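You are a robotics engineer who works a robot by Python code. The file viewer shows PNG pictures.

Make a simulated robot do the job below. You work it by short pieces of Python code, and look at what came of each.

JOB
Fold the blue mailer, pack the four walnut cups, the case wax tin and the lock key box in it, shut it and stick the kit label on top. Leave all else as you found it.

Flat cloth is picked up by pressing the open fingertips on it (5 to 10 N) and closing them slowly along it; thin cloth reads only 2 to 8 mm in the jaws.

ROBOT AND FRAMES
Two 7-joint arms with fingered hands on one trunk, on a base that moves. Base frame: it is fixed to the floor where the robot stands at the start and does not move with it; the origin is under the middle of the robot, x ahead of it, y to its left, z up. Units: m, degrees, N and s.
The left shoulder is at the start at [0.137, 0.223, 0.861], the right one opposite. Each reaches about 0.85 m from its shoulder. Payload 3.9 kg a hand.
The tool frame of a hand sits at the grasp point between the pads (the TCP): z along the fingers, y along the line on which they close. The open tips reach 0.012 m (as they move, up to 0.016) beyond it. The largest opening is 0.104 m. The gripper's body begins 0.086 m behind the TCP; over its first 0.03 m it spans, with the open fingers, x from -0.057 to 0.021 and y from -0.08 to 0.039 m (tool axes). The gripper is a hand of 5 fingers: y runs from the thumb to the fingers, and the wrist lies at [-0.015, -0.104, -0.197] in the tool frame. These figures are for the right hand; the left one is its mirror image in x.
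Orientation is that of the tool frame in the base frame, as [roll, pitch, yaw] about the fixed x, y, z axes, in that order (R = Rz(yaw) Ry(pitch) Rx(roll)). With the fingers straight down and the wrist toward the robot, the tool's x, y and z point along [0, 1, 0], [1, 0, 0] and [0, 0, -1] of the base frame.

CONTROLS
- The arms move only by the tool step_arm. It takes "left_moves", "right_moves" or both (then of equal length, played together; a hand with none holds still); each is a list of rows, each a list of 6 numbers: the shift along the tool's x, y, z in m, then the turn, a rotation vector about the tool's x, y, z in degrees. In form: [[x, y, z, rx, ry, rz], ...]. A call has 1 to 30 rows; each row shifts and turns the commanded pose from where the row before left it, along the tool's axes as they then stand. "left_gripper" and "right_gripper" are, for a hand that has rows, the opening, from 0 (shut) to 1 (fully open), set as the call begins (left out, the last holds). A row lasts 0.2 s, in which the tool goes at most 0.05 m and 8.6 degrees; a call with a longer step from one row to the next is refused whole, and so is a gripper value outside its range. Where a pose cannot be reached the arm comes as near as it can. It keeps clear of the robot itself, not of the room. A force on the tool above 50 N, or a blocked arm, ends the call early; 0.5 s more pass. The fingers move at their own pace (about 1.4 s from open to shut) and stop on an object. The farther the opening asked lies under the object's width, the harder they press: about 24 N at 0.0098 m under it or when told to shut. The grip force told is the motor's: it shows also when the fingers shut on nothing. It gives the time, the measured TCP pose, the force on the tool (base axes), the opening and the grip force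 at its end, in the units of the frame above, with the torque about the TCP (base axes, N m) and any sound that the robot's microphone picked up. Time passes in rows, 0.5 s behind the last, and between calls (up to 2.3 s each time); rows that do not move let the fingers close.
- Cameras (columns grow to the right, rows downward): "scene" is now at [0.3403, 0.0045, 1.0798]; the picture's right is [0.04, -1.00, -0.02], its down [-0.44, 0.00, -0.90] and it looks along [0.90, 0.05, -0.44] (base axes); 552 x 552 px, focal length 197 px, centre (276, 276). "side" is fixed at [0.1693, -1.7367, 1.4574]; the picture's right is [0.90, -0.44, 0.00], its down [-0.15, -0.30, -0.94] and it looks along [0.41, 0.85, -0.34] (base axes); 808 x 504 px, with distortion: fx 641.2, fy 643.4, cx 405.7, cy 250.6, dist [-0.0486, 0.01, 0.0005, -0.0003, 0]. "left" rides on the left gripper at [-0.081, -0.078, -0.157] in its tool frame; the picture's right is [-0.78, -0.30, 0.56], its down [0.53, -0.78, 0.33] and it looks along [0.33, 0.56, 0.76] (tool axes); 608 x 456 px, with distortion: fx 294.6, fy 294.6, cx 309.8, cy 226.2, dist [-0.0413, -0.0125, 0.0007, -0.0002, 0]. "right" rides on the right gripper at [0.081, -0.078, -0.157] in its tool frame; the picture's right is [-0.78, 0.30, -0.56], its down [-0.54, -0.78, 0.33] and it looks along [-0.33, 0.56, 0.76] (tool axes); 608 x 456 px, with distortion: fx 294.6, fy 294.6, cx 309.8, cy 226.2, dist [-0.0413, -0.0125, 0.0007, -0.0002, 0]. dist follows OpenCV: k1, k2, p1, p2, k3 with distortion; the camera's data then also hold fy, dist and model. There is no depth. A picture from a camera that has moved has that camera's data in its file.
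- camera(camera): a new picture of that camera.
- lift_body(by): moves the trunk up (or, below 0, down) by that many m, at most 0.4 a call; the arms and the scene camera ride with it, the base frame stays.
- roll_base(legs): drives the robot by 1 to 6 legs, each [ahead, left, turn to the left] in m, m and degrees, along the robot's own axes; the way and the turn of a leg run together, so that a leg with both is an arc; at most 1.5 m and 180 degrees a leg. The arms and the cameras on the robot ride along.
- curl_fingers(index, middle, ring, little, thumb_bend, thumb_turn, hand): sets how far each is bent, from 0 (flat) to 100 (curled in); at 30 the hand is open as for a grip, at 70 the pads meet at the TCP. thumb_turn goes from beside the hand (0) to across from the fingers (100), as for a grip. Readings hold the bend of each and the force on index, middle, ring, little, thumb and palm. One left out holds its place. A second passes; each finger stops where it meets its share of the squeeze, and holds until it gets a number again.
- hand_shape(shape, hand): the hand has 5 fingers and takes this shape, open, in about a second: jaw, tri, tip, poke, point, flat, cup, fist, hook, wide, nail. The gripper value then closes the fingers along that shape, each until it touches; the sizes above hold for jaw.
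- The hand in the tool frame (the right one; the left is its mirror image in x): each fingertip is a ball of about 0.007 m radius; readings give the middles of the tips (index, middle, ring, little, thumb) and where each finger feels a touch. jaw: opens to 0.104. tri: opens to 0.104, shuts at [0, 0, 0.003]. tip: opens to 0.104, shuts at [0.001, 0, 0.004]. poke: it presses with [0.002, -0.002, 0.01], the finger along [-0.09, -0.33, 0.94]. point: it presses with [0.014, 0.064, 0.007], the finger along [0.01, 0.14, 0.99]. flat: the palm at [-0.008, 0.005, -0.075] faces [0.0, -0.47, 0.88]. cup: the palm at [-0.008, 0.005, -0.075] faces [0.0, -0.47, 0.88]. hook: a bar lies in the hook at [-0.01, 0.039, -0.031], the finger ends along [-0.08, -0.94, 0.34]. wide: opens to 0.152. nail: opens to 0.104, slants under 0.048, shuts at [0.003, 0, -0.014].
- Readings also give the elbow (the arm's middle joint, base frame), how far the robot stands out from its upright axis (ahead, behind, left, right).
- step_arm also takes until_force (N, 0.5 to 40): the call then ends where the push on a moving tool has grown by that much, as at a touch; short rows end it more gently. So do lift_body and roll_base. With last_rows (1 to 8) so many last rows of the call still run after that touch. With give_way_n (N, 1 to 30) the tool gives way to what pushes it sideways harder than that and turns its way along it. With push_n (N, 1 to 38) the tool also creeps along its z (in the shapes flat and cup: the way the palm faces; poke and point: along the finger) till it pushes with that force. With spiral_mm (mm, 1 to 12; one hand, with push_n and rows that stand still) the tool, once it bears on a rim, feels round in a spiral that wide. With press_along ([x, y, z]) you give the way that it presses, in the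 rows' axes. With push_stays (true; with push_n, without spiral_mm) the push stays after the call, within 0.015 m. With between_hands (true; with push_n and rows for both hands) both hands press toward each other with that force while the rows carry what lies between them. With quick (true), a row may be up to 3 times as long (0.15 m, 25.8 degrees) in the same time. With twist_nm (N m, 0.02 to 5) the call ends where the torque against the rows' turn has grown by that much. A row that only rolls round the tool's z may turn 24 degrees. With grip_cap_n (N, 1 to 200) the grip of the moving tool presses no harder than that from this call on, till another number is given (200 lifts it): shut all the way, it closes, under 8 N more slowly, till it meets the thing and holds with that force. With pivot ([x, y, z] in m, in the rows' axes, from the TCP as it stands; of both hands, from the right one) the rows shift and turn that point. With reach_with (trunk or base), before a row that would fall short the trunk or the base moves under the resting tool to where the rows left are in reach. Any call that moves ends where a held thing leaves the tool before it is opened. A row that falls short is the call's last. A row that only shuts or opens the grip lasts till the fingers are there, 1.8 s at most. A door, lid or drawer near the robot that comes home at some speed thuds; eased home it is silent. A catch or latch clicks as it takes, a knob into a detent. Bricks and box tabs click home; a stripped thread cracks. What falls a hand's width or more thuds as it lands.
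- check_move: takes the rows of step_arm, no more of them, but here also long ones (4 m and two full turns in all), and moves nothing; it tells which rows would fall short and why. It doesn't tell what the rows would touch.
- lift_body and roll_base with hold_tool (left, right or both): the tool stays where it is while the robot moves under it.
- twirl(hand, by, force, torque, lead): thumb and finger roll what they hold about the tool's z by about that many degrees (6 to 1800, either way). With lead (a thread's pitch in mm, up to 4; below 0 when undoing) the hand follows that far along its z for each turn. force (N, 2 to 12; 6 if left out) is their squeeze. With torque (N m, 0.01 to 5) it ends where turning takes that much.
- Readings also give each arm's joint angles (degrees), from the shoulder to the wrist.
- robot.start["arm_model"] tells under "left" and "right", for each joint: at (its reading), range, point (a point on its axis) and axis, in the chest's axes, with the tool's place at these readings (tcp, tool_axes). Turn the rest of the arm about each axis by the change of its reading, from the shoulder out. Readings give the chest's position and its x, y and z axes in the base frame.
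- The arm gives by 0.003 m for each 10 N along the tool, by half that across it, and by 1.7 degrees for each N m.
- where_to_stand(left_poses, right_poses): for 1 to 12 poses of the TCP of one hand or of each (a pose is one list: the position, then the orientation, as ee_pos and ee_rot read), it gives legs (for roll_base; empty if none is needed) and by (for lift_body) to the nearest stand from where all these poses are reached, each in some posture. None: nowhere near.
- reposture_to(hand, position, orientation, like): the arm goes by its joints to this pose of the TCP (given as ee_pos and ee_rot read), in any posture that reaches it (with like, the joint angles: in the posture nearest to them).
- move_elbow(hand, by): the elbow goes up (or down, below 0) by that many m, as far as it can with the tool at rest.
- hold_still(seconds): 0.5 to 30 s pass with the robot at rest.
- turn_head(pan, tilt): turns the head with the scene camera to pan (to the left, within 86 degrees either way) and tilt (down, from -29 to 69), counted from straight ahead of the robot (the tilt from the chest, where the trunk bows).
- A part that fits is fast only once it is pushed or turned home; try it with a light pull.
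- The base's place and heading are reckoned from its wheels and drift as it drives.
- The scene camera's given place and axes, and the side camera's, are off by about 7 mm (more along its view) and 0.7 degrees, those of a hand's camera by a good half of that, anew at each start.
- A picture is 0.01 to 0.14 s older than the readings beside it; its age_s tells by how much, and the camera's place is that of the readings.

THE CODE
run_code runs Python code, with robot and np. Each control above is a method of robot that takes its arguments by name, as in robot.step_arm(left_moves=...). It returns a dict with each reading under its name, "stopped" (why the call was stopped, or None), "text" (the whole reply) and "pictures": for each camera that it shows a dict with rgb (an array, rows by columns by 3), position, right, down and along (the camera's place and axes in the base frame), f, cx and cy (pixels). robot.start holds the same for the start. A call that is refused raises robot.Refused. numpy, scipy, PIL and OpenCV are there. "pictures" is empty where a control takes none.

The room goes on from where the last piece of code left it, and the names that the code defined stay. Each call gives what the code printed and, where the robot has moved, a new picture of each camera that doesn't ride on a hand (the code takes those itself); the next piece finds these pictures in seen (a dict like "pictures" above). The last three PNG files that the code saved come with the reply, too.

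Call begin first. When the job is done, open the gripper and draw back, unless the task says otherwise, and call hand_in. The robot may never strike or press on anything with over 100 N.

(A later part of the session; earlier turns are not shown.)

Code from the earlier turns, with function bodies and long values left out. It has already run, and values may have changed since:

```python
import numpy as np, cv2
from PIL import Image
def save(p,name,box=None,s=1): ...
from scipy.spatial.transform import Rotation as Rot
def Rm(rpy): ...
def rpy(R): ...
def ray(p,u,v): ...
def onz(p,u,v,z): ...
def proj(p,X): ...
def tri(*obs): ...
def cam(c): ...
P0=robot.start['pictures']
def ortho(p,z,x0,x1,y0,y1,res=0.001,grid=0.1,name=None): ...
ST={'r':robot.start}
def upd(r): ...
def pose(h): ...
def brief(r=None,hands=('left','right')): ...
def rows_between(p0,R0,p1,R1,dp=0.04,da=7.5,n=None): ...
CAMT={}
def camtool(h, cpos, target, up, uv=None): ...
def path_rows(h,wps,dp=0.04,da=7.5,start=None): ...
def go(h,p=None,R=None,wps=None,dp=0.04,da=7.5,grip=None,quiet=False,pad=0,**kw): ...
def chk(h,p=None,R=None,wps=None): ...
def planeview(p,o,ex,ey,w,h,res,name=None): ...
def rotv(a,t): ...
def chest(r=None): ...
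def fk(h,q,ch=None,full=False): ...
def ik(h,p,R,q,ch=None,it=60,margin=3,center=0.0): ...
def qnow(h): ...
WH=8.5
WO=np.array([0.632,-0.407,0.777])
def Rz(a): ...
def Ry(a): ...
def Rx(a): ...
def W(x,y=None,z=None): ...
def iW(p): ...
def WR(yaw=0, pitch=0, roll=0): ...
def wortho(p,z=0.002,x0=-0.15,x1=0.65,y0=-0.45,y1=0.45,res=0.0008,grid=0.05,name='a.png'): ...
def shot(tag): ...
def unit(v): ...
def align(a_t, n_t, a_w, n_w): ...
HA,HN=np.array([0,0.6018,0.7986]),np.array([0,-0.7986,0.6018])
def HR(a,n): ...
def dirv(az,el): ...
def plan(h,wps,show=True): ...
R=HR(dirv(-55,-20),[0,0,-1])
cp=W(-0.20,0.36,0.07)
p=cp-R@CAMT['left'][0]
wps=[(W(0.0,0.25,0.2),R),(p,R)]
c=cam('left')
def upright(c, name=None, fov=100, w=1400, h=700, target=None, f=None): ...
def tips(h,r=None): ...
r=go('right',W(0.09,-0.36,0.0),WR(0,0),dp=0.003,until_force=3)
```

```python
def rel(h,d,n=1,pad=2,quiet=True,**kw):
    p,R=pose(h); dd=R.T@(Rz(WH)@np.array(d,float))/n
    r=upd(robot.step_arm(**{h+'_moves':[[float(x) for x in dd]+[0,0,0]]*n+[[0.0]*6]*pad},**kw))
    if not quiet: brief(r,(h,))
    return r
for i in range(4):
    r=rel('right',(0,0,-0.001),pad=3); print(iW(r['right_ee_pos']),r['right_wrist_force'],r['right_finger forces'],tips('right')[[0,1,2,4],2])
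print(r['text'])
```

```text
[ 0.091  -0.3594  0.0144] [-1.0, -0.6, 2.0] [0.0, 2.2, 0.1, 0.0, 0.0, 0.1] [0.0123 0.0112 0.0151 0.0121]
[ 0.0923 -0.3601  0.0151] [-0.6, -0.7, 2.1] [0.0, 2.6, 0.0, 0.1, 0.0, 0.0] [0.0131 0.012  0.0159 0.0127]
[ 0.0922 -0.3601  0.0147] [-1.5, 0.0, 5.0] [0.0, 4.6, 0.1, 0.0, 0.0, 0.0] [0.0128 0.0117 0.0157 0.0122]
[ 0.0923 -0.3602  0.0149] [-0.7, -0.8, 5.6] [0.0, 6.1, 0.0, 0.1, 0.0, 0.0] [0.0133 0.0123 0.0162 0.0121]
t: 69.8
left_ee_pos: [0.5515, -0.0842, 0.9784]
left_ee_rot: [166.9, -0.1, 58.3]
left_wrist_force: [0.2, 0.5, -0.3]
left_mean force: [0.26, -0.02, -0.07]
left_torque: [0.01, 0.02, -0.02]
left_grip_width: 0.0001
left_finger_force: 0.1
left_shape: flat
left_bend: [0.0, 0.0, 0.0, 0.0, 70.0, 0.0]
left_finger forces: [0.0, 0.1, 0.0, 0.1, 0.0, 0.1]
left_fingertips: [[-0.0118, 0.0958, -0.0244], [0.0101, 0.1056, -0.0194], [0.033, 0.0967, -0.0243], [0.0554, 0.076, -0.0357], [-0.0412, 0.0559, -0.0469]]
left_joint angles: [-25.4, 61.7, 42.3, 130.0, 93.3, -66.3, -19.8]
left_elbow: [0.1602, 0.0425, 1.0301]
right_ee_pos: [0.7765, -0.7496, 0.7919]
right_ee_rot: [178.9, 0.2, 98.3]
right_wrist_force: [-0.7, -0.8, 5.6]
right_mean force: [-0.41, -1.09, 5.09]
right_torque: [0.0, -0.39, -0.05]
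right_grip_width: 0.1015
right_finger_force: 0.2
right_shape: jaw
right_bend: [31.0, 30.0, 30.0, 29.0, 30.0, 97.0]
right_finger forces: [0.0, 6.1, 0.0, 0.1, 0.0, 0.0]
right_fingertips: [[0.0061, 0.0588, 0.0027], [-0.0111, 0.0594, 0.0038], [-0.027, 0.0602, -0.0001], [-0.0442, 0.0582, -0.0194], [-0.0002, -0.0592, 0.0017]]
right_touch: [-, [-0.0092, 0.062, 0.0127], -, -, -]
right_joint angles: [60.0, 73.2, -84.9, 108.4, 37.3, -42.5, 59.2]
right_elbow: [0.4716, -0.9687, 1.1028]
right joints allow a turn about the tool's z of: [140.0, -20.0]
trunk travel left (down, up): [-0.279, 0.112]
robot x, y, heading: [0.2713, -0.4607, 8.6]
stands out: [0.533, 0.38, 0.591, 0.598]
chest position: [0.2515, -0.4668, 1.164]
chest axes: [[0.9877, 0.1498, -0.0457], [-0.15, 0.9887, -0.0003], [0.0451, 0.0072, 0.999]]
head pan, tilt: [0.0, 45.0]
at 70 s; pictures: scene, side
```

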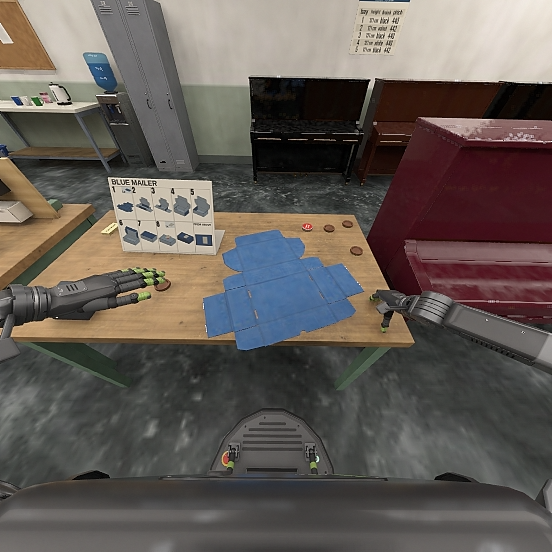

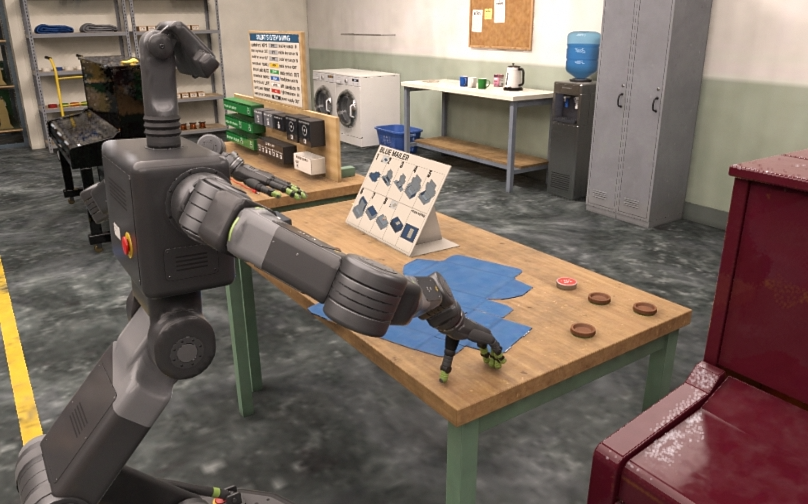

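```python
WO[2]=0.7805
rel('right',(0,0,0.06),n=3,pad=0)
p,R=camtool('right',W(0.12,-0.05,0.52),W(0.25,0.0,0),Rz(WH)@[1,0.35,0],(230,190)); print(iW(p),rpy(R))
go('right',wps=[(W(0.09,-0.3,0.2),None),(p,R)]); m2=cam('right')
BOX=dict(c=np.array([0.178,-0.03]),a=19.0)
def Bp(x,y=None,z=None):
    v=np.array(x if y is None else [x,y,z],float); return np.r_[BOX['c'],0]+v@Rz(BOX['a']).T
def B(x,y=None,z=None): return W(Bp(x,y,z))
def iB(p): return (iW(p)-np.r_[BOX['c'],0])@Rz(BOX['a'])
def bortho(p,z=0.003,x0=-0.2,x1=0.45,y0=-0.33,y1=0.33,res=0.0006,grid=0.05,name='a.png'):
    Rb=Rz(WH+BOX['a'])
    im=np.ascontiguousarray(planeview(p,B(x1,y1,z),Rb@[0,-1,0],Rb@[-1,0,0],y1-y0,x1-x0,res))
    if grid:
        ov=im.copy()
        for x in np.arange(np.ceil(x0/grid)*grid,x1,grid):
            r_=int(round((x1-x)/res)); cv2.line(ov,(0,r_),(im.shape[1],r_),(255,255,0),1)
            for I in (im,ov): cv2.putText(I,'%.2f'%x,(2,r_-2),0,0.45,(255,255,255),1)
        for y in np.arange(np.ceil(y0/grid)*grid,y1,grid):
            c_=int(round((y1-y)/res)); cv2.line(ov,(c_,0),(c_,im.shape[0]),(255,255,0),1)
            for I in (im,ov): cv2.putText(I,'%.2f'%y,(c_+2,12),0,0.45,(255,255,255),1)
        im=cv2.addWeighted(im,0.8,ov,0.2,0)
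    if name: Image.fromarray(im).save(name)
    return im
bortho(m2); save(m2,'b.png',None,1.5)
```

```text
[ 0.1268 -0.0958  0.3307] [-159.1909  -11.9287   85.3687]
t=74.1 stopped=None
 R p=[0.772, -0.4819, 1.1087] rot=[-158.9, -11.9, 85.6] F=[-0.2, 1.7, 0.5] w=0.1011 gf=0.0 ff=[0.0, 0.0, 0.1, 0.1, 0.0, 0.1]
  right joints allow a turn about the tool's z of: [90.0, -140.0]
at 74 s; pictures: scene, side, a.png, b.png
```

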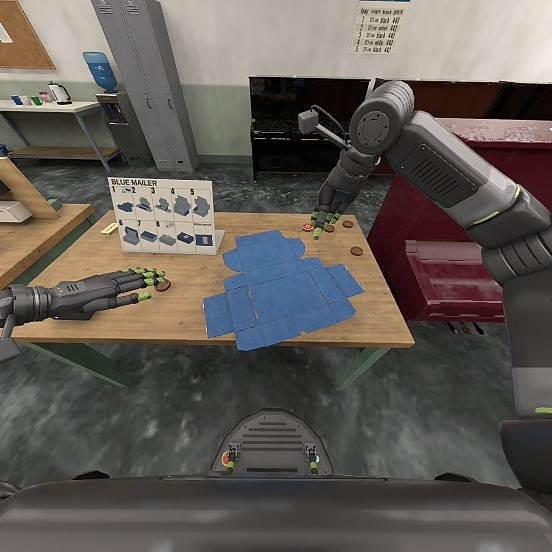

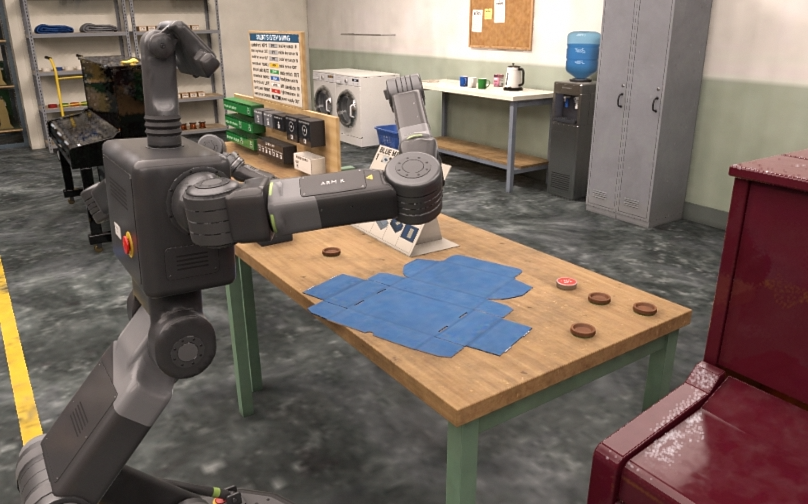

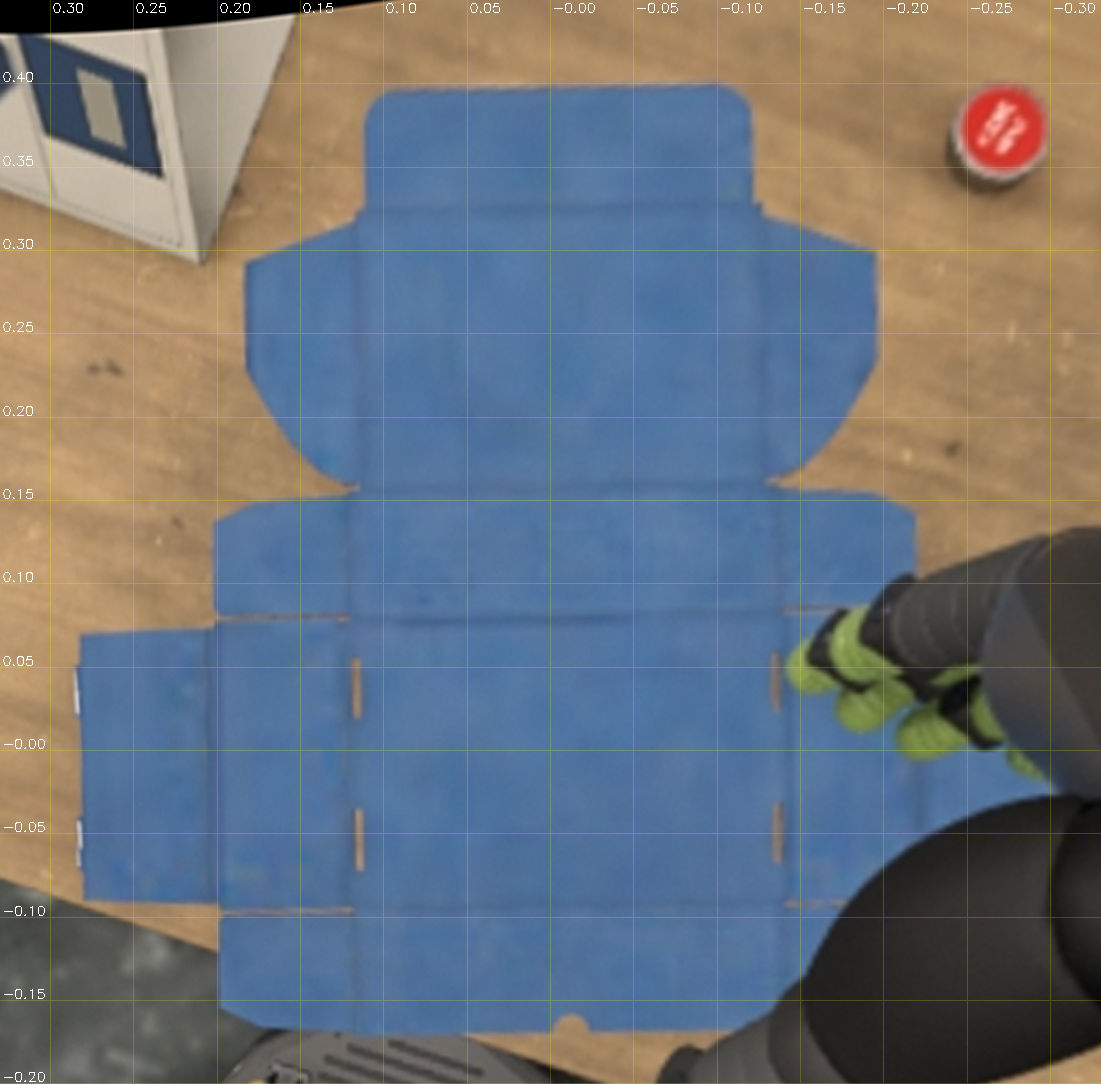

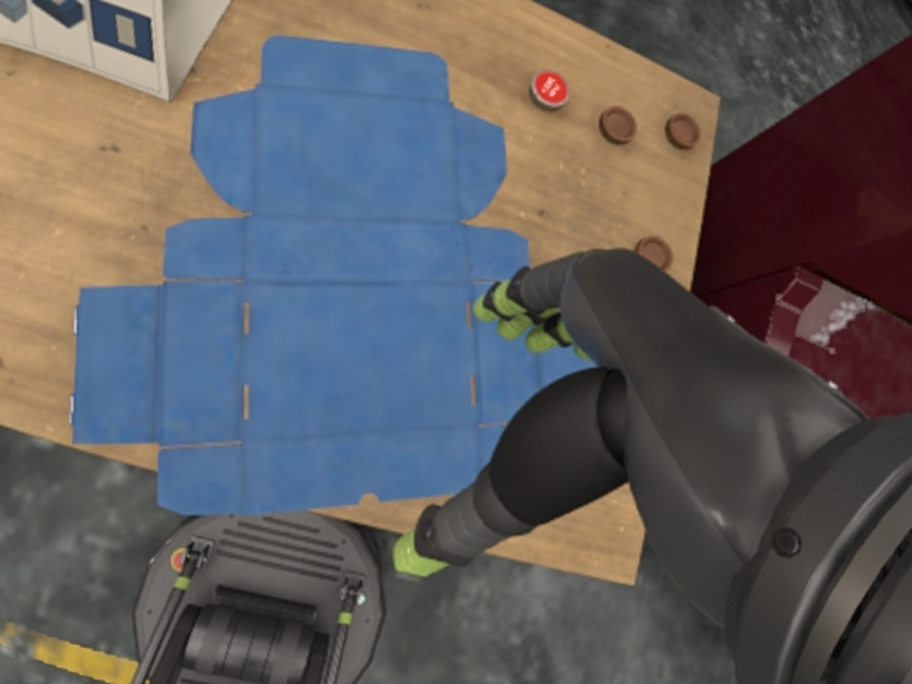

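```python
BOX.update(c=np.array([0.1748,-0.0422]),a=19.9)
ANG=dict(F=0,Bk=0,Lid=0,T=0,eFL=0,eFR=0,eBL=0,eBR=0,SL=0,SR=0,IL=0,IR=0,DL=0,DR=0)
DX,DY,HF,HB,LD,LT,HS,SP,HI,EY,EL,LY,DLn=0.088,0.134,0.074,0.076,0.169,0.071,0.077,0.007,0.073,0.130,0.080,0.121,0.068
ZH=0.0015
def model(A=None):
    A=dict(ANG,**(A or {})); P={}
    def d2(t): t=np.radians(t); return np.cos(t),np.sin(t)
    Y=np.array([0,1.,0]);X=np.array([1.,0,0]);Z=np.array([0,0,1.])
    P['base']=np.array([[-DX,DY,ZH],[DX,DY,ZH],[DX,-DY,ZH],[-DX,-DY,ZH]])
    for nm,sx,H in (('F',-1,HF),('Bk',1,HB)):
        c,s=d2(A[nm]); u=sx*c*X+s*Z; n=-sx*s*X+c*Z; o=np.array([sx*DX,0,ZH])
        P[nm]=np.array([o+EY*Y,o+EY*Y+H*u,o-EY*Y+H*u,o-EY*Y])
        for sy,sn in ((1,'L'),(-1,'R')):
            k='e'+nm[0]+sn; c2,s2=d2(A[k]); v=sy*c2*Y+s2*n; e=o+sy*EY*Y
            P[k]=np.array([e+0.002*u,e+0.002*u+EL*v,e+0.060*u+EL*v,e+0.072*u+0.055*v,e+0.073*u])
        if nm=='Bk':
            o2=o+H*u; c,s=d2(A['Bk']+A['Lid']); u2=c*X+s*Z; n2=-s*X+c*Z
            P['Lid']=np.array([o2+LY*Y,o2+LY*Y+LD*u2,o2-LY*Y+LD*u2,o2-LY*Y])
            o3=o2+LD*u2; c,s=d2(A['Bk']+A['Lid']+A['T']); u3=c*X+s*Z
            P['T']=np.array([o3+.116*Y,o3+.116*Y+0.055*u3,o3+.111*Y+0.066*u3,o3+.10*Y+LT*u3,o3-.10*Y+LT*u3,o3-.111*Y+0.066*u3,o3-.116*Y+0.055*u3,o3-.116*Y])
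            for sy,k in ((1,'DL'),(-1,'DR')):
                c2,s2=d2(A[k]); v=sy*c2*Y+s2*n2; e=o2+sy*LY*Y
                P[k]=np.array([e+a*u2+b*v for a,b in ((0.004,0),(0.012,0.022),(0.035,0.046),(0.076,DLn),(0.138,DLn),(0.162,0))])
    for sy,sn in ((1,'L'),(-1,'R')):
        o=np.array([0,sy*DY,ZH]); t=A['S'+sn]; c,s=d2(t); u=sy*c*Y+s*Z
        P['S'+sn]=np.array([o-.086*X,o-.086*X+HS*u,o+.086*X+HS*u,o+.086*X]); o=o+HS*u
        c,s=d2(t+A['I'+sn]/2); o=o+SP*(sy*c*Y+s*Z); c,s=d2(t+A['I'+sn]); u=sy*c*Y+s*Z
        P['I'+sn]=np.array([o-.081*X,o-.081*X+HI*u,o+.081*X+HI*u,o+.081*X])
        for k,x in (('a',0.028),('b',-0.063)):
            P['slot'+sn+k]=np.array([[x,sy*0.1257,0.003],[x+0.035,sy*0.1257,0.003]])
    return P
def overlay(c,A=None,s=2,box=None,name=None,pts=None,col=(255,255,0),only=None,alpha=0.6):
    im=np.ascontiguousarray(np.array(Image.fromarray(c['rgb']).resize((int(c['rgb'].shape[1]*s),int(c['rgb'].shape[0]*s)),Image.LANCZOS))); ov=im.copy()
    for k,p in model(A).items():
        if only and k not in only: continue
        q=np.concatenate([np.linspace(p[i],p[(i+1)%len(p)],6) for i in range(len(p))]); Q=B(q)
        if (((Q-c['position'])@c['along'])/np.linalg.norm(Q-c['position'],axis=1)).min()<0.4: continue
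        uv=(proj(c,Q)+0.5)*s-0.5; cv2.polylines(ov,[np.int32(uv*8)],False,col,1,cv2.LINE_AA,3)
    if pts is not None:
        for u in (proj(c,W(np.array(pts)))+0.5)*s-0.5: cv2.circle(ov,(int(u[0]),int(u[1])),3,(255,0,0),-1)
    im=cv2.addWeighted(ov,alpha,im,1-alpha,0)
    if box: im=im[int(box[1]*s):int(box[3]*s),int(box[0]*s):int(box[2]*s)]
    if name: Image.fromarray(im).save(name)
    return im
overlay(m2,s=2.5,box=(0,0,480,400),name='a.png')
wortho(m2,z=0,x0=-0.1,x1=0.78,y0=-0.5,y1=0.4,res=0.0009,name='b.png')
overlay(cam('scene'),s=5,box=(180,200,420,370),name='c.png');
```

```text
at 74 s; pictures: a.png, b.png, c.png
```

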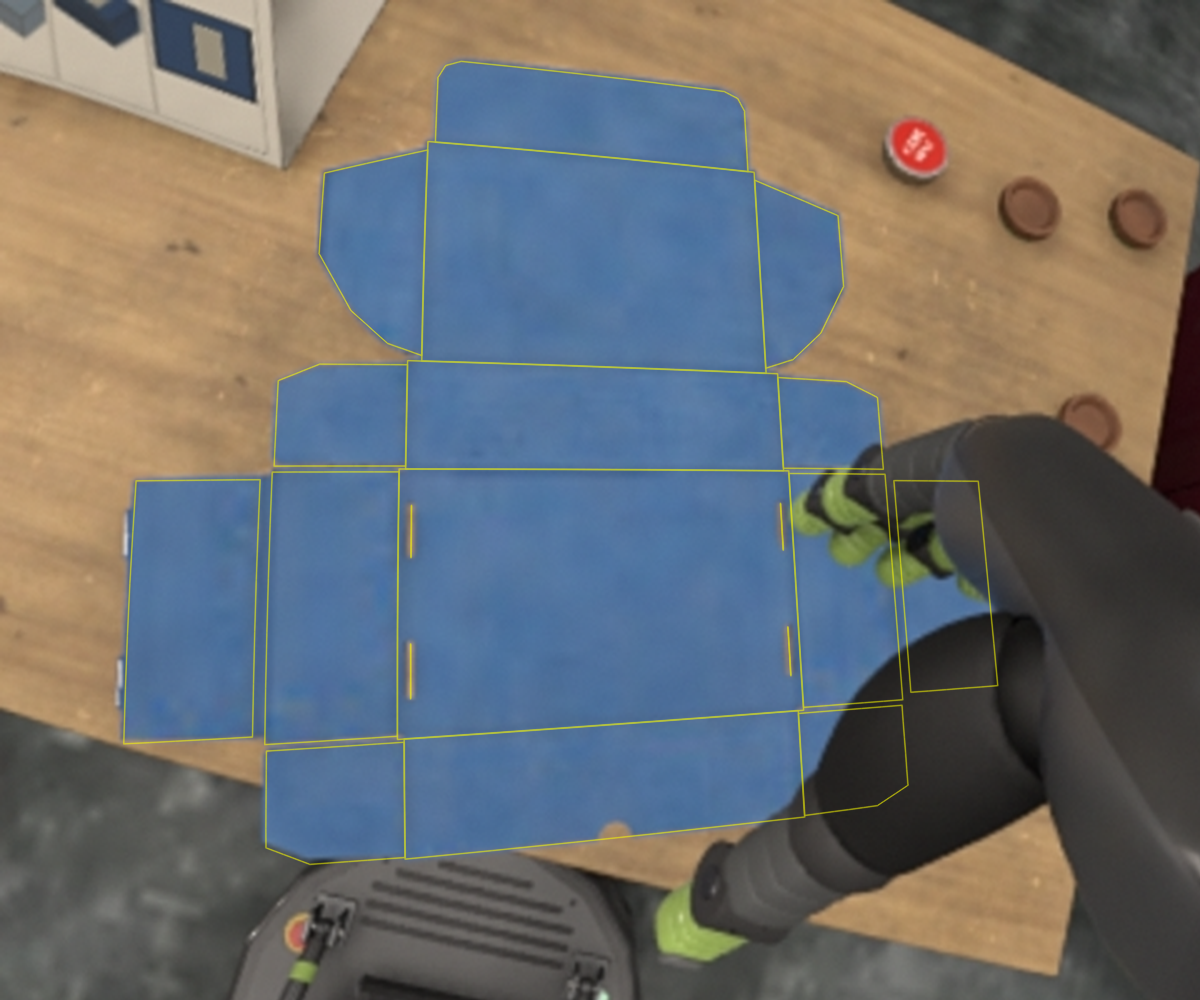

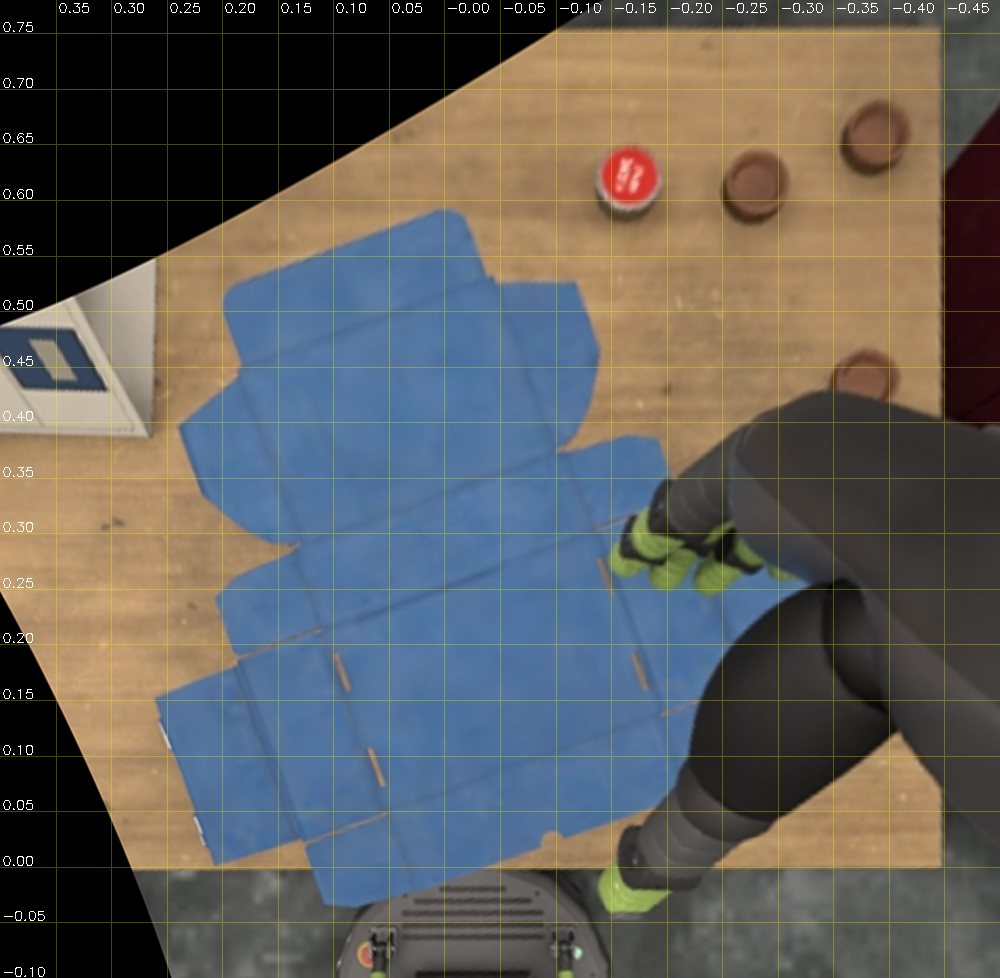

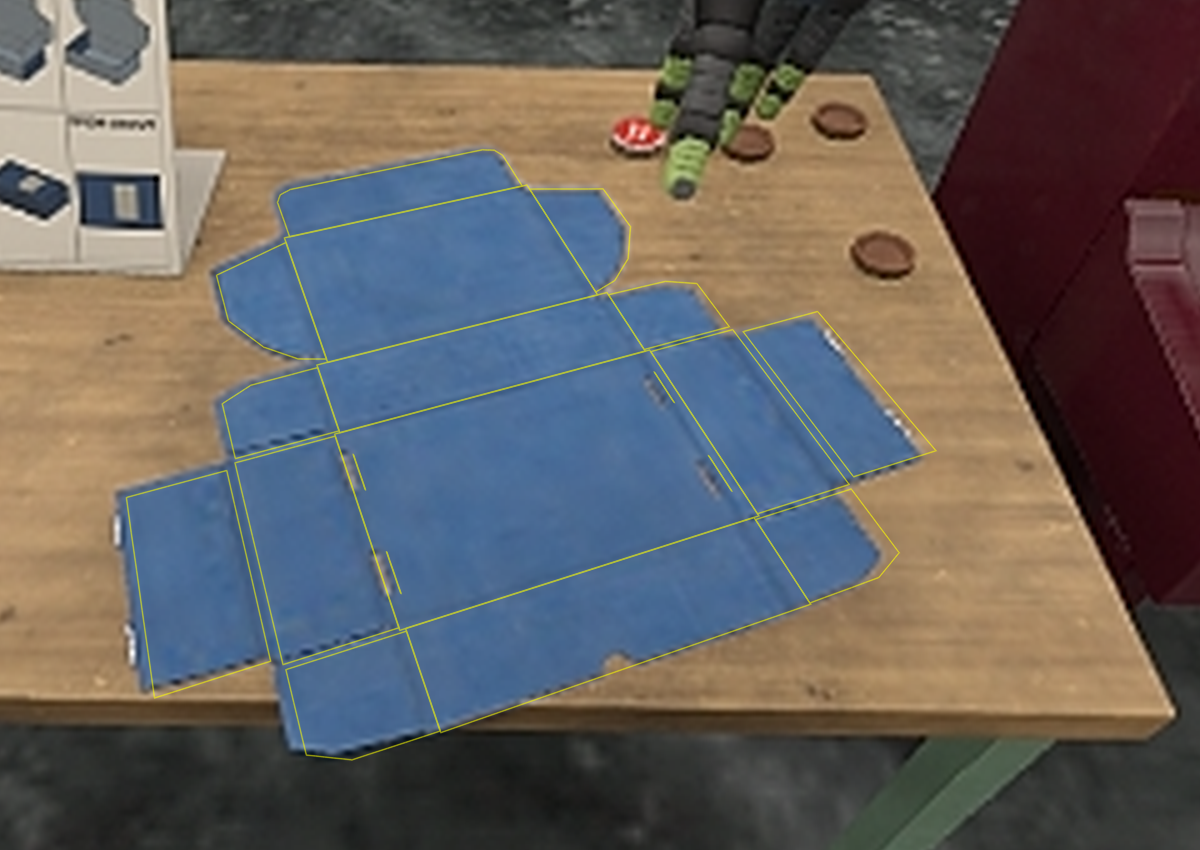

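```python
CAL=[]
def snap(h):
    r=robot.camera(camera=h); c=r['pictures'][h]; c['cam']=h; c['tool']=pose(h) if h in('left','right') else None; return c
m2['cam']='right'; CAL.append(m2)
s=cam('scene'); s['cam']='scene'; CAL.append(s)
views=[((0.20,-0.15,0.40),(0.2,-0.04,0),[1,1.2,0]),((0.10,-0.25,0.38),(0.2,-0.04,0),[0.2,1,0]),((0.02,-0.05,0.36),(0.18,-0.04,0),[1,-0.3,0]),((0.25,-0.1,0.34),(0.25,-0.04,0),[1,0.2,0])]
for cp,tg,up in views:
    p,R=camtool('right',W(cp),W(tg),Rz(WH)@up,(230,180)); print(iW(p))
    go('right',p,R); upd(robot.hold_still(seconds=0.5)); CAL.append(snap('right'))
go('right',W(0.12,-0.33,0.25),WR(10,10))
Image.fromarray(np.vstack([np.hstack([c['rgb'] for c in CAL[2:4]]),np.hstack([c['rgb'] for c in CAL[4:6]])])).save('a.png')
```

```text
[ 0.194  -0.1783  0.2072]
t=75.6 stopped=None
 R p=[0.8499, -0.5558, 0.9869] rot=[-149.5, -17.1, 114.0] F=[0.1, 0.3, 0.9] w=0.1011 gf=0.0 ff=[0.0, 0.0, 0.0, 0.0, 0.0, 0.0]
  right joints allow a turn about the tool's z of: [90.0, -50.0]
[ 0.1793 -0.2294  0.2031]
t=77.6 stopped=None
 R p=[0.8448, -0.6077, 0.9855] rot=[-175.6, -11.2, 148.5] F=[-0.2, 0.5, -0.7] w=0.1011 gf=0.0 ff=[0.0, 0.0, 0.1, 0.1, 0.1, 0.1]
  right joints allow a turn about the tool's z of: [170.0, -60.0]
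[ 0.0242 -0.0694  0.1661]
t=81.3 stopped=None
 R p=[0.6633, -0.4744, 0.9462] rot=[-159.4, -22.4, 49.0] F=[-0.5, -0.1, -0.2] w=0.1011 gf=0.1 ff=[0.0, 0.0, 0.1, 0.0, 0.0, 0.0]
  right joints allow a turn about the tool's z of: [40.0, -90.0]
[ 0.197  -0.1262  0.1543]
t=83.4 stopped=None
 R p=[0.847, -0.5019, 0.9349] rot=[-140.9, -11.2, 74.5] F=[-0.5, -0.6, -0.5] w=0.1011 gf=0.0 ff=[0.0, 0.1, 0.0, 0.0, 0.0, 0.0]
  right joints allow a turn about the tool's z of: [50.0, -90.0]
t=86.6 stopped=None
 R p=[0.798, -0.7154, 1.0268] rot=[169.7, -0.2, 108.5] F=[0.7, 0.0, -0.9] w=0.1011 gf=0.1 ff=[0.0, 0.0, 0.0, 0.0, 0.0, 0.1]
  right joints allow a turn about the tool's z of: [140.0, -190.0]
at 87 s; pictures: scene, side, a.png
```

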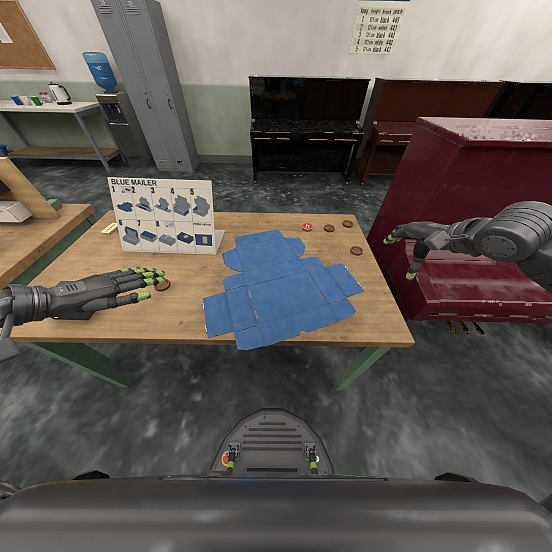

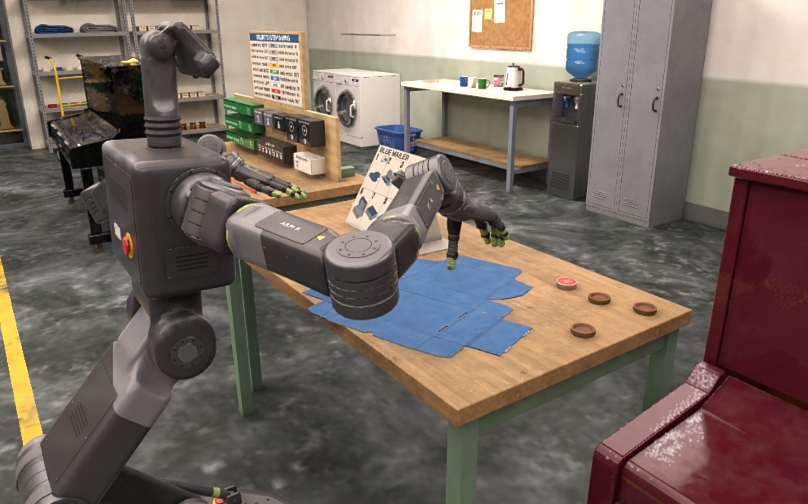

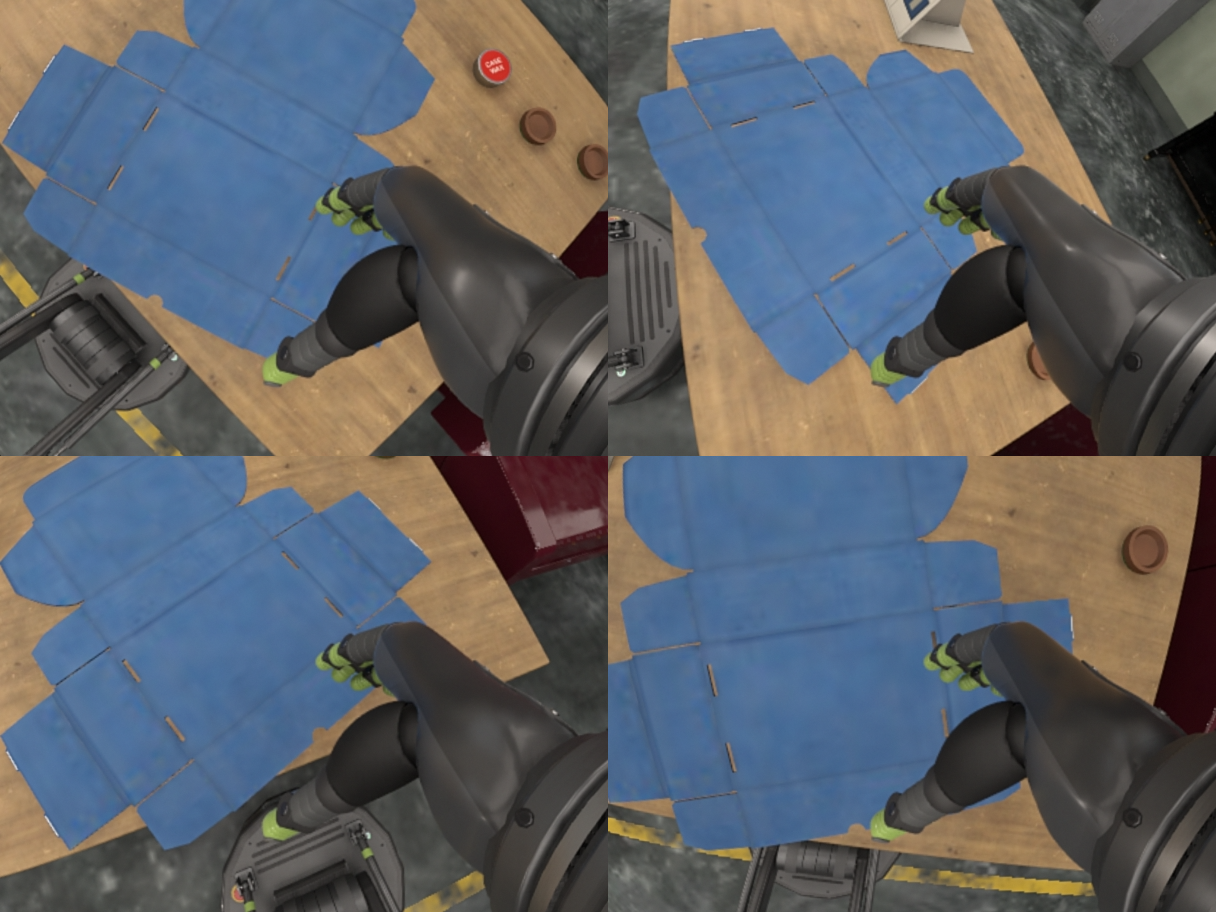

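```python
go('left',W(0.05,0.22,0.26),WR(-20,15))
views=[((0.12,0.02,0.50),(0.25,-0.02,0),[1,-0.35,0]),((0.18,0.08,0.40),(0.2,-0.04,0),[1,-1.2,0]),((0.08,0.15,0.38),(0.2,-0.04,0),[0.2,-1,0]),((0.02,0.0,0.36),(0.18,-0.04,0),[1,0.3,0]),((0.23,0.02,0.34),(0.25,-0.04,0),[1,-0.2,0])]
for cp,tg,up in views:
    p,R=camtool('left',W(cp),W(tg),Rz(WH)@up,(385,180)); print(iW(p))
    go('left',p,R); upd(robot.hold_still(seconds=0.5)); CAL.append(snap('left'))
go('left',W(0.05,0.28,0.25),WR(-20,15))
s=cam('scene'); s['cam']='scene'; CAL.append(s)
Image.fromarray(np.vstack([np.hstack([c['rgb'] for c in CAL[7:9]]),np.hstack([c['rgb'] for c in CAL[9:11]])])).save('a.png')
```

```text
t=87.9 stopped=None
 L p=[0.6504, -0.1806, 1.0411] rot=[165.3, 0.0, 78.5] F=[1.0, 0.0, 0.1] w=0.0001 gf=0.1 ff=[0.1, 0.0, 0.0, 0.1, 0.0, 0.0]
  left joints allow a turn about the tool's z of: [20.0, -120.0]
[0.1209 0.0705 0.3127]
t=90.5 stopped=None
 L p=[0.7363, -0.3138, 1.0889] rot=[-159.8, 10.9, 110.4] F=[0.9, 0.7, -0.9] w=0.0001 gf=0.0 ff=[0.0, 0.0, 0.1, 0.0, 0.1, 0.0]
  left hand out of reach, approached as far as the arm can: row 7 (row 7: joint 1, 2 at its end (1 is at the shoulder); short by 0.008 m and 2.0 degrees) | left joints allow a turn about the tool's z of: [90.0, 0.0]
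[0.1815 0.1047 0.2076]
t=92.8 stopped=None
 L p=[0.7593, -0.2963, 1.0479] rot=[-156.3, 13.7, 99.3] F=[-0.4, -0.3, -0.3] w=0.0001 gf=0.0 ff=[0.1, 0.1, 0.0, 0.0, 0.1, 0.0]
  left hand out of reach, approached as far as the arm can: row 3 (row 3: joint 1, 2 at its end (1 is at the shoulder); short by 0.025 m and 6.0 degrees) | left joints allow a turn about the tool's z of: [60.0, 0.0]
[0.1673 0.1396 0.2071]
t=95.2 stopped=None
 L p=[0.7769, -0.2457, 0.9885] rot=[-174.9, 7.9, 48.3] F=[-0.5, -0.7, -0.6] w=0.0001 gf=0.1 ff=[0.0, 0.1, 0.0, 0.0, 0.1, 0.1]
  left joints allow a turn about the tool's z of: [20.0, -60.0]
[0.0225 0.0026 0.166 ]
t=98.5 stopped=None
 L p=[0.6734, -0.3733, 0.9538] rot=[-160.6, 25.7, 130.7] F=[-0.4, 0.1, 0.2] w=0.0001 gf=0.0 ff=[0.1, 0.0, 0.0, 0.1, 0.1, 0.1]
  left hand out of reach, approached as far as the arm can: row 12 (row 12: joint 1, 2 at its end (1 is at the shoulder); short by 0.007 m and 3.0 degrees) | left joints allow a turn about the tool's z of: [70.0, 0.0]
[0.1859 0.0455 0.1528]
t=99.7 stopped=None
 L p=[0.6972, -0.3646, 0.9521] rot=[-157.5, 23.2, 129.5] F=[-0.4, 0.7, -0.9] w=0.0001 gf=0.0 ff=[0.0, 0.0, 0.0, 0.0, 0.0, 0.1]
  left hand out of reach, approached as far as the arm can: row 1 (row 1: joint 1, 2 at its end (1 is at the shoulder); short by 0.012 m and 2.0 degrees) | left joints allow a turn about the tool's z of: [110.0, 0.0]
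t=103.1 stopped=None
 L p=[0.6398, -0.1214, 1.0269] rot=[164.6, 0.1, 78.6] F=[1.3, -0.3, 0.7] w=0.0001 gf=0.2 ff=[0.0, 0.1, 0.0, 0.0, 0.1, 0.1]
  left joints allow a turn about the tool's z of: [210.0, -130.0]
at 103 s; pictures: scene, side, a.png
```

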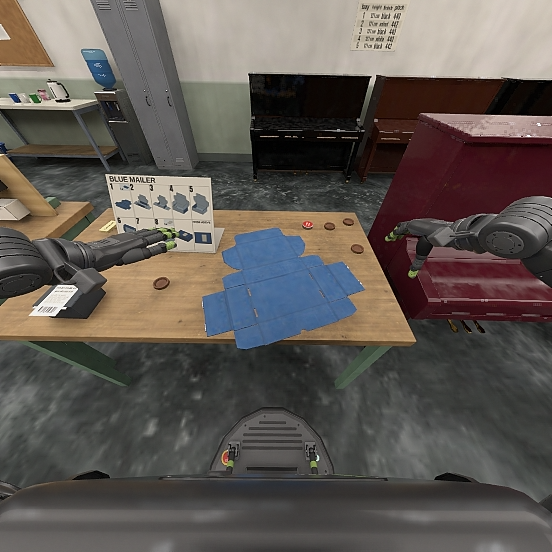

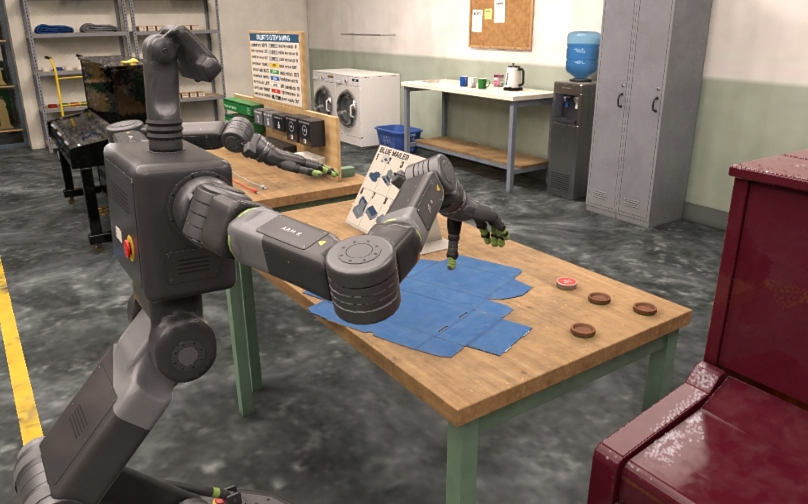

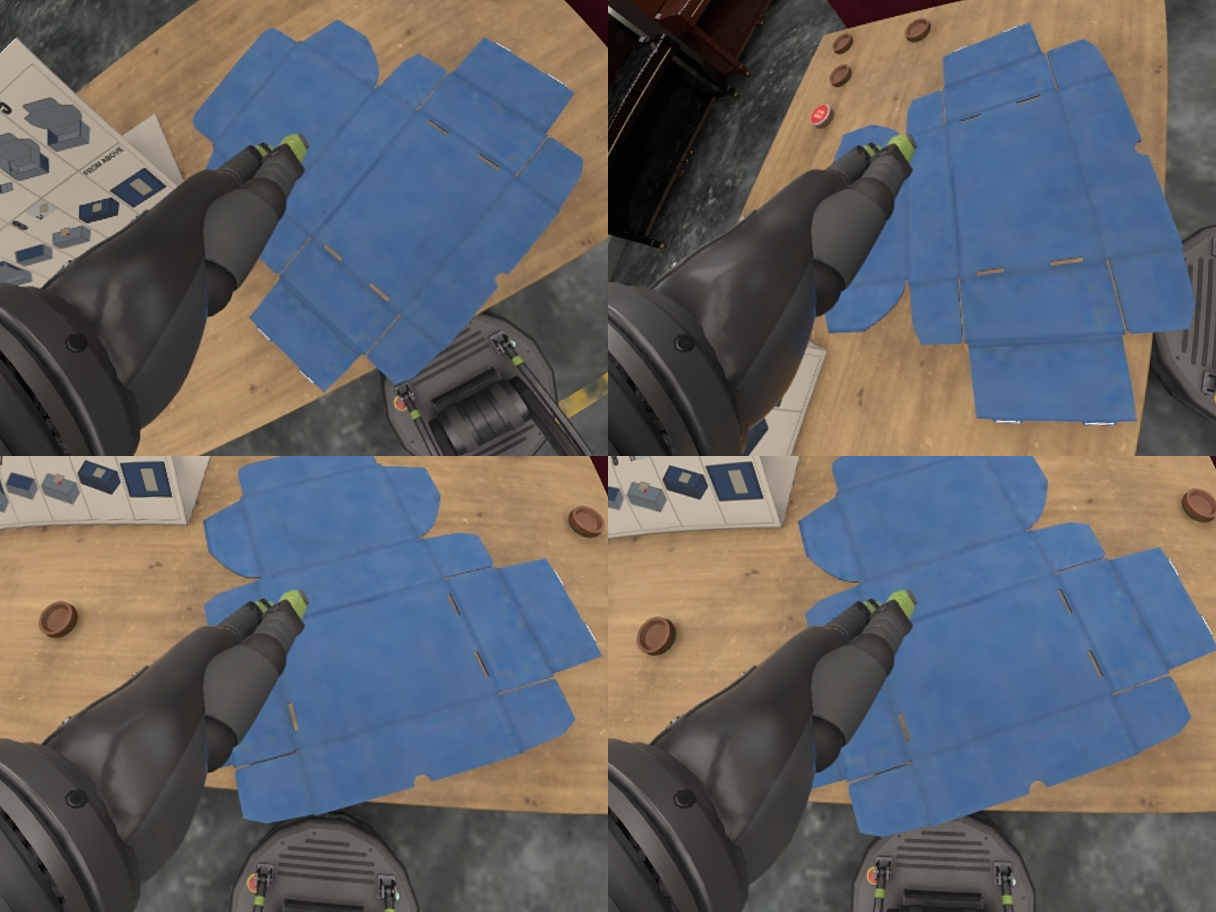

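```python
from scipy.optimize import least_squares
from scipy.ndimage import map_coordinates
CORR={k:np.zeros(6) for k in ('left','right','scene','side')}
def corr(c,k=None):
    k=CORR[c['cam']] if k is None else k
    Rc=np.stack([c['right'],c['down'],c['along']],1); U,_,V=np.linalg.svd(Rc); Rc=U@V
    R2=Rc@Rot.from_rotvec(k[3:]).as_matrix(); d=dict(c); d.update(position=c['position']+Rc@k[:3],right=R2[:,0],down=R2[:,1],along=R2[:,2]); return d
# straight outer edges: (group, p0, p1, outward normal)
EDG=[]
for sy in (1,-1):
    EDG+=[(0,(-0.02,sy*0.291),(0.02,sy*0.291),(0,sy)),(1,(-0.081,sy*0.225),(-0.081,sy*0.285),(-1,0)),(1,(0.081,sy*0.225),(0.081,sy*0.285),(1,0)),
          (2,(-0.142,sy*0.21),(-0.096,sy*0.21),(0,sy)),(3,(0.142,sy*0.21),(0.096,sy*0.21),(0,sy)),(4,(-0.162,sy*0.02),(-0.162,sy*0.125),(-1,0)),
          (5,(0.245,sy*0.189),(0.297,sy*0.189),(0,sy)),(6,(0.34,sy*0.116),(0.382,sy*0.116),(0,sy)),(7,(0.404,0),(0.404,sy*0.095),(1,0)),(8,(0.161,sy*0.145),(0.160,sy*0.18),(1,0))]
def blue(c):
    a=c['rgb'].astype(float); return (a[...,2]-a[...,0])
def edgeobs(c0,rad=6):
    c=corr(c0); Bm=blue(c); obs=[]
    for g,a,b,n in EDG:
        for t in np.linspace(0,1,8):
            P=np.r_[np.array(a)*(1-t)+np.array(b)*t,0.003]; u=proj(c,B(P))[0]
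            tn=unit(proj(c,B(P+0.002*np.r_[-n[1],n[0],0]))[0]-u); nn=np.array([tn[1],-tn[0]])
            if nn@(proj(c,B(P+0.002*np.r_[n,0]))[0]-u)<0: nn=-nn
            if (B(P)-c['position'])@c['along']<0.1 or not(10<u[0]<Bm.shape[1]-10 and 10<u[1]<Bm.shape[0]-10): continue
            ss=np.arange(-rad,rad+.01,0.25); v=map_coordinates(Bm,[u[1]+ss*nn[1],u[0]+ss*nn[0]],order=1)
            if v[0]<45 or v[-1]>-40: continue
            th=v[0]*0.6+v[-1]*0.4; i=np.argmax(v<th)
            s0=ss[i-1]+0.25*(v[i-1]-th)/(v[i-1]-v[i]); obs.append((g,P,np.r_[n,0],u+s0*nn,nn))
    return obs
cams=['left','right','scene']
x=np.zeros(18+3+9+3*len(CAL)); c0=BOX['c'].copy(); a0=BOX['a']
for it in range(3):
    OB=[edgeobs(c,7 if it==0 else 5) for c in CAL]
    PK=[(np.array([o[0] for o in ob]),np.array([o[1] for o in ob]),np.array([o[2] for o in ob]),np.array([o[3] for o in ob]),np.array([o[4] for o in ob])) for ob in OB]
    def res(x,split=False):
        out=[]
        for j,(c,(g,P,N,U,NN)) in enumerate(zip(CAL,PK)):
            i=cams.index(c['cam']); cc=corr(c,x[6*i:6*i+6]); cc['position']=cc['position']+x[30+3*j:33+3*j]
            Q=W(np.r_[c0+x[18:20],0]+(P+N*x[21:30][g][:,None])@Rz(a0+x[20]*57.3).T)
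            out.append(((proj(cc,Q)-U)*NN).sum(1))
        if split: return out
        return np.concatenate(out+[x[:18]/np.tile([.004]*3+[.008]*3,3)*2,x[21:30]/0.002,x[30:]/0.0004])
    so=least_squares(res,x,loss='soft_l1',x_scale=0.003); x=so.x
    for i,k in enumerate(cams): CORR[k]=x[6*i:6*i+6].copy()
    BOX.update(c=c0+x[18:20],a=a0+x[20]*57.3)
print({k:np.r_[v[:3]*1000,np.degrees(v[3:])].round(2) for k,v in CORR.items()},BOX,x[21:30]*1000)
print([(len(o),round(float(np.sqrt((o**2).mean())),2)) for o in res(x,True)]); print((x[30:].reshape(-1,3)*1000).round(1))
```

```text
{'left': array([ 0.5 ,  1.46, -0.08,  0.01,  0.1 ,  0.11]), 'right': array([ 0.07,  1.03, -1.95, -0.32, -0.1 ,  0.19]), 'scene': array([ 0.8 , -2.26, -8.12, -0.19,  0.5 , -0.85]), 'side': array([0., 0., 0., 0., 0., 0.])} {'c': array([ 0.1723, -0.0432]), 'a': np.float64(19.640300141000147)} [ 1.0597  0.407   0.797   0.5524  1.1363 -0.0602 -0.0294 -0.9391 -1.7657]
[(111, 0.23), (141, 0.18), (77, 0.29), (104, 0.32), (108, 0.35), (61, 0.39), (128, 0.22), (131, 0.27), (118, 0.38), (99, 0.31), (94, 0.27), (141, 0.17)]
[[ 0.7 -1.5 -0.1]
 [-0.  -0.   0. ]
 [ 1.1 -0.1 -0.1]
 [ 0.1 -1.1 -0.5]
 [ 1.4  0.7  1.3]
 [-0.6  0.7  0.4]
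 [-0.9  0.1 -0.1]
 [-0.4 -0.5 -0.3]
 [-0.4 -0.4  0.4]
 [-0.1  0.4  0.5]
 [ 0.2  1.1 -0.5]
 [ 0.  -0.   0.1]]
at 103 s; pictures: none, as the robot has not moved
```

```python
sd0=dict(P0['side'],cam='side')
for it in range(4):
    ob=edgeobs(sd0,7 if it<2 else 4); P=np.array([o[1] for o in ob]);U=np.array([o[3] for o in ob]);NN=np.array([o[4] for o in ob])
    so=least_squares(lambda k:np.r_[((proj(corr(sd0,k),B(P))-U)*NN).sum(1),k/np.array([.015]*3+[.015]*3)],CORR['side'],loss='soft_l1',x_scale=0.003); CORR['side']=so.x
    print(len(ob),np.sqrt((so.fun**2).mean()),so.x)
def cam(h): return corr(snap(h))
def seenc(h): return corr(dict(seen[h],cam=h))
print(qnow('left'))
pL,RL=W(0.12,0.25,0.32),WR(-20,15)
go('left',pL,RL); print(qnow('left'))
q,e1,e2=ik('left',pL,RL,[85,65,-75,125,65,-65,45],center=1); print(q,e1,e2)
try:
    r=upd(robot.reposture_to(hand='left',position=list(map(float,pL)),orientation=list(map(float,rpy(RL))),like=list(map(float,q)))); brief(r); print(qnow('left'))
except robot.Refused as e: print('refused',e)
```

```text
120 0.5585320551365297 [-0.0094  0.001   0.0117  0.0012 -0.0022  0.0017]
120 0.22525207038795364 [-0.0134 -0.0011  0.0121 -0.0001 -0.0001  0.0014]
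141 0.22193261631482109 [-0.0138 -0.0019  0.0106 -0.0004  0.0002  0.0017]
141 0.22142031298694506 [-0.0138 -0.0019  0.0105 -0.0005  0.0002  0.0017]
[-24.4  92.6  34.  133.8  68.7 -46.9  35.8]
t=104.1 stopped=None
 L p=[0.7143, -0.1428, 1.1006] rot=[165.2, 0.2, 78.6] F=[1.3, -0.3, 0.4] w=0.0001 gf=0.0 ff=[0.1, 0.0, 0.0, 0.0, 0.1, 0.1]
  left joints allow a turn about the tool's z of: [180.0, -140.0]
[-28.9 115.9  41.4 118.8  83.  -39.6  38.5]
[ 91.6317  69.8619 -67.7227 118.2012  74.1004 -63.3637  31.7715] 8.961210546469881e-06 0.0014400777317817705
t=108.5 stopped=None
 L p=[0.714, -0.1422, 1.1008] rot=[165.1, 0.3, 78.6] F=[-0.9, -0.6, -0.5] w=0.0001 gf=0.0 ff=[0.0, 0.1, 0.0, 0.0, 0.0, 0.0]
 R p=[0.7993, -0.7165, 1.0277] rot=[169.6, -0.2, 108.5] F=[-0.7, 0.1, -0.5] w=0.1011 gf=0.1 ff=[0.0, 0.0, 0.1, 0.0, 0.1, 0.0]
[ 88.7  69.8 -64.1 118.7  73.9 -64.4  31.7]
at 108 s; pictures: scene, side
```

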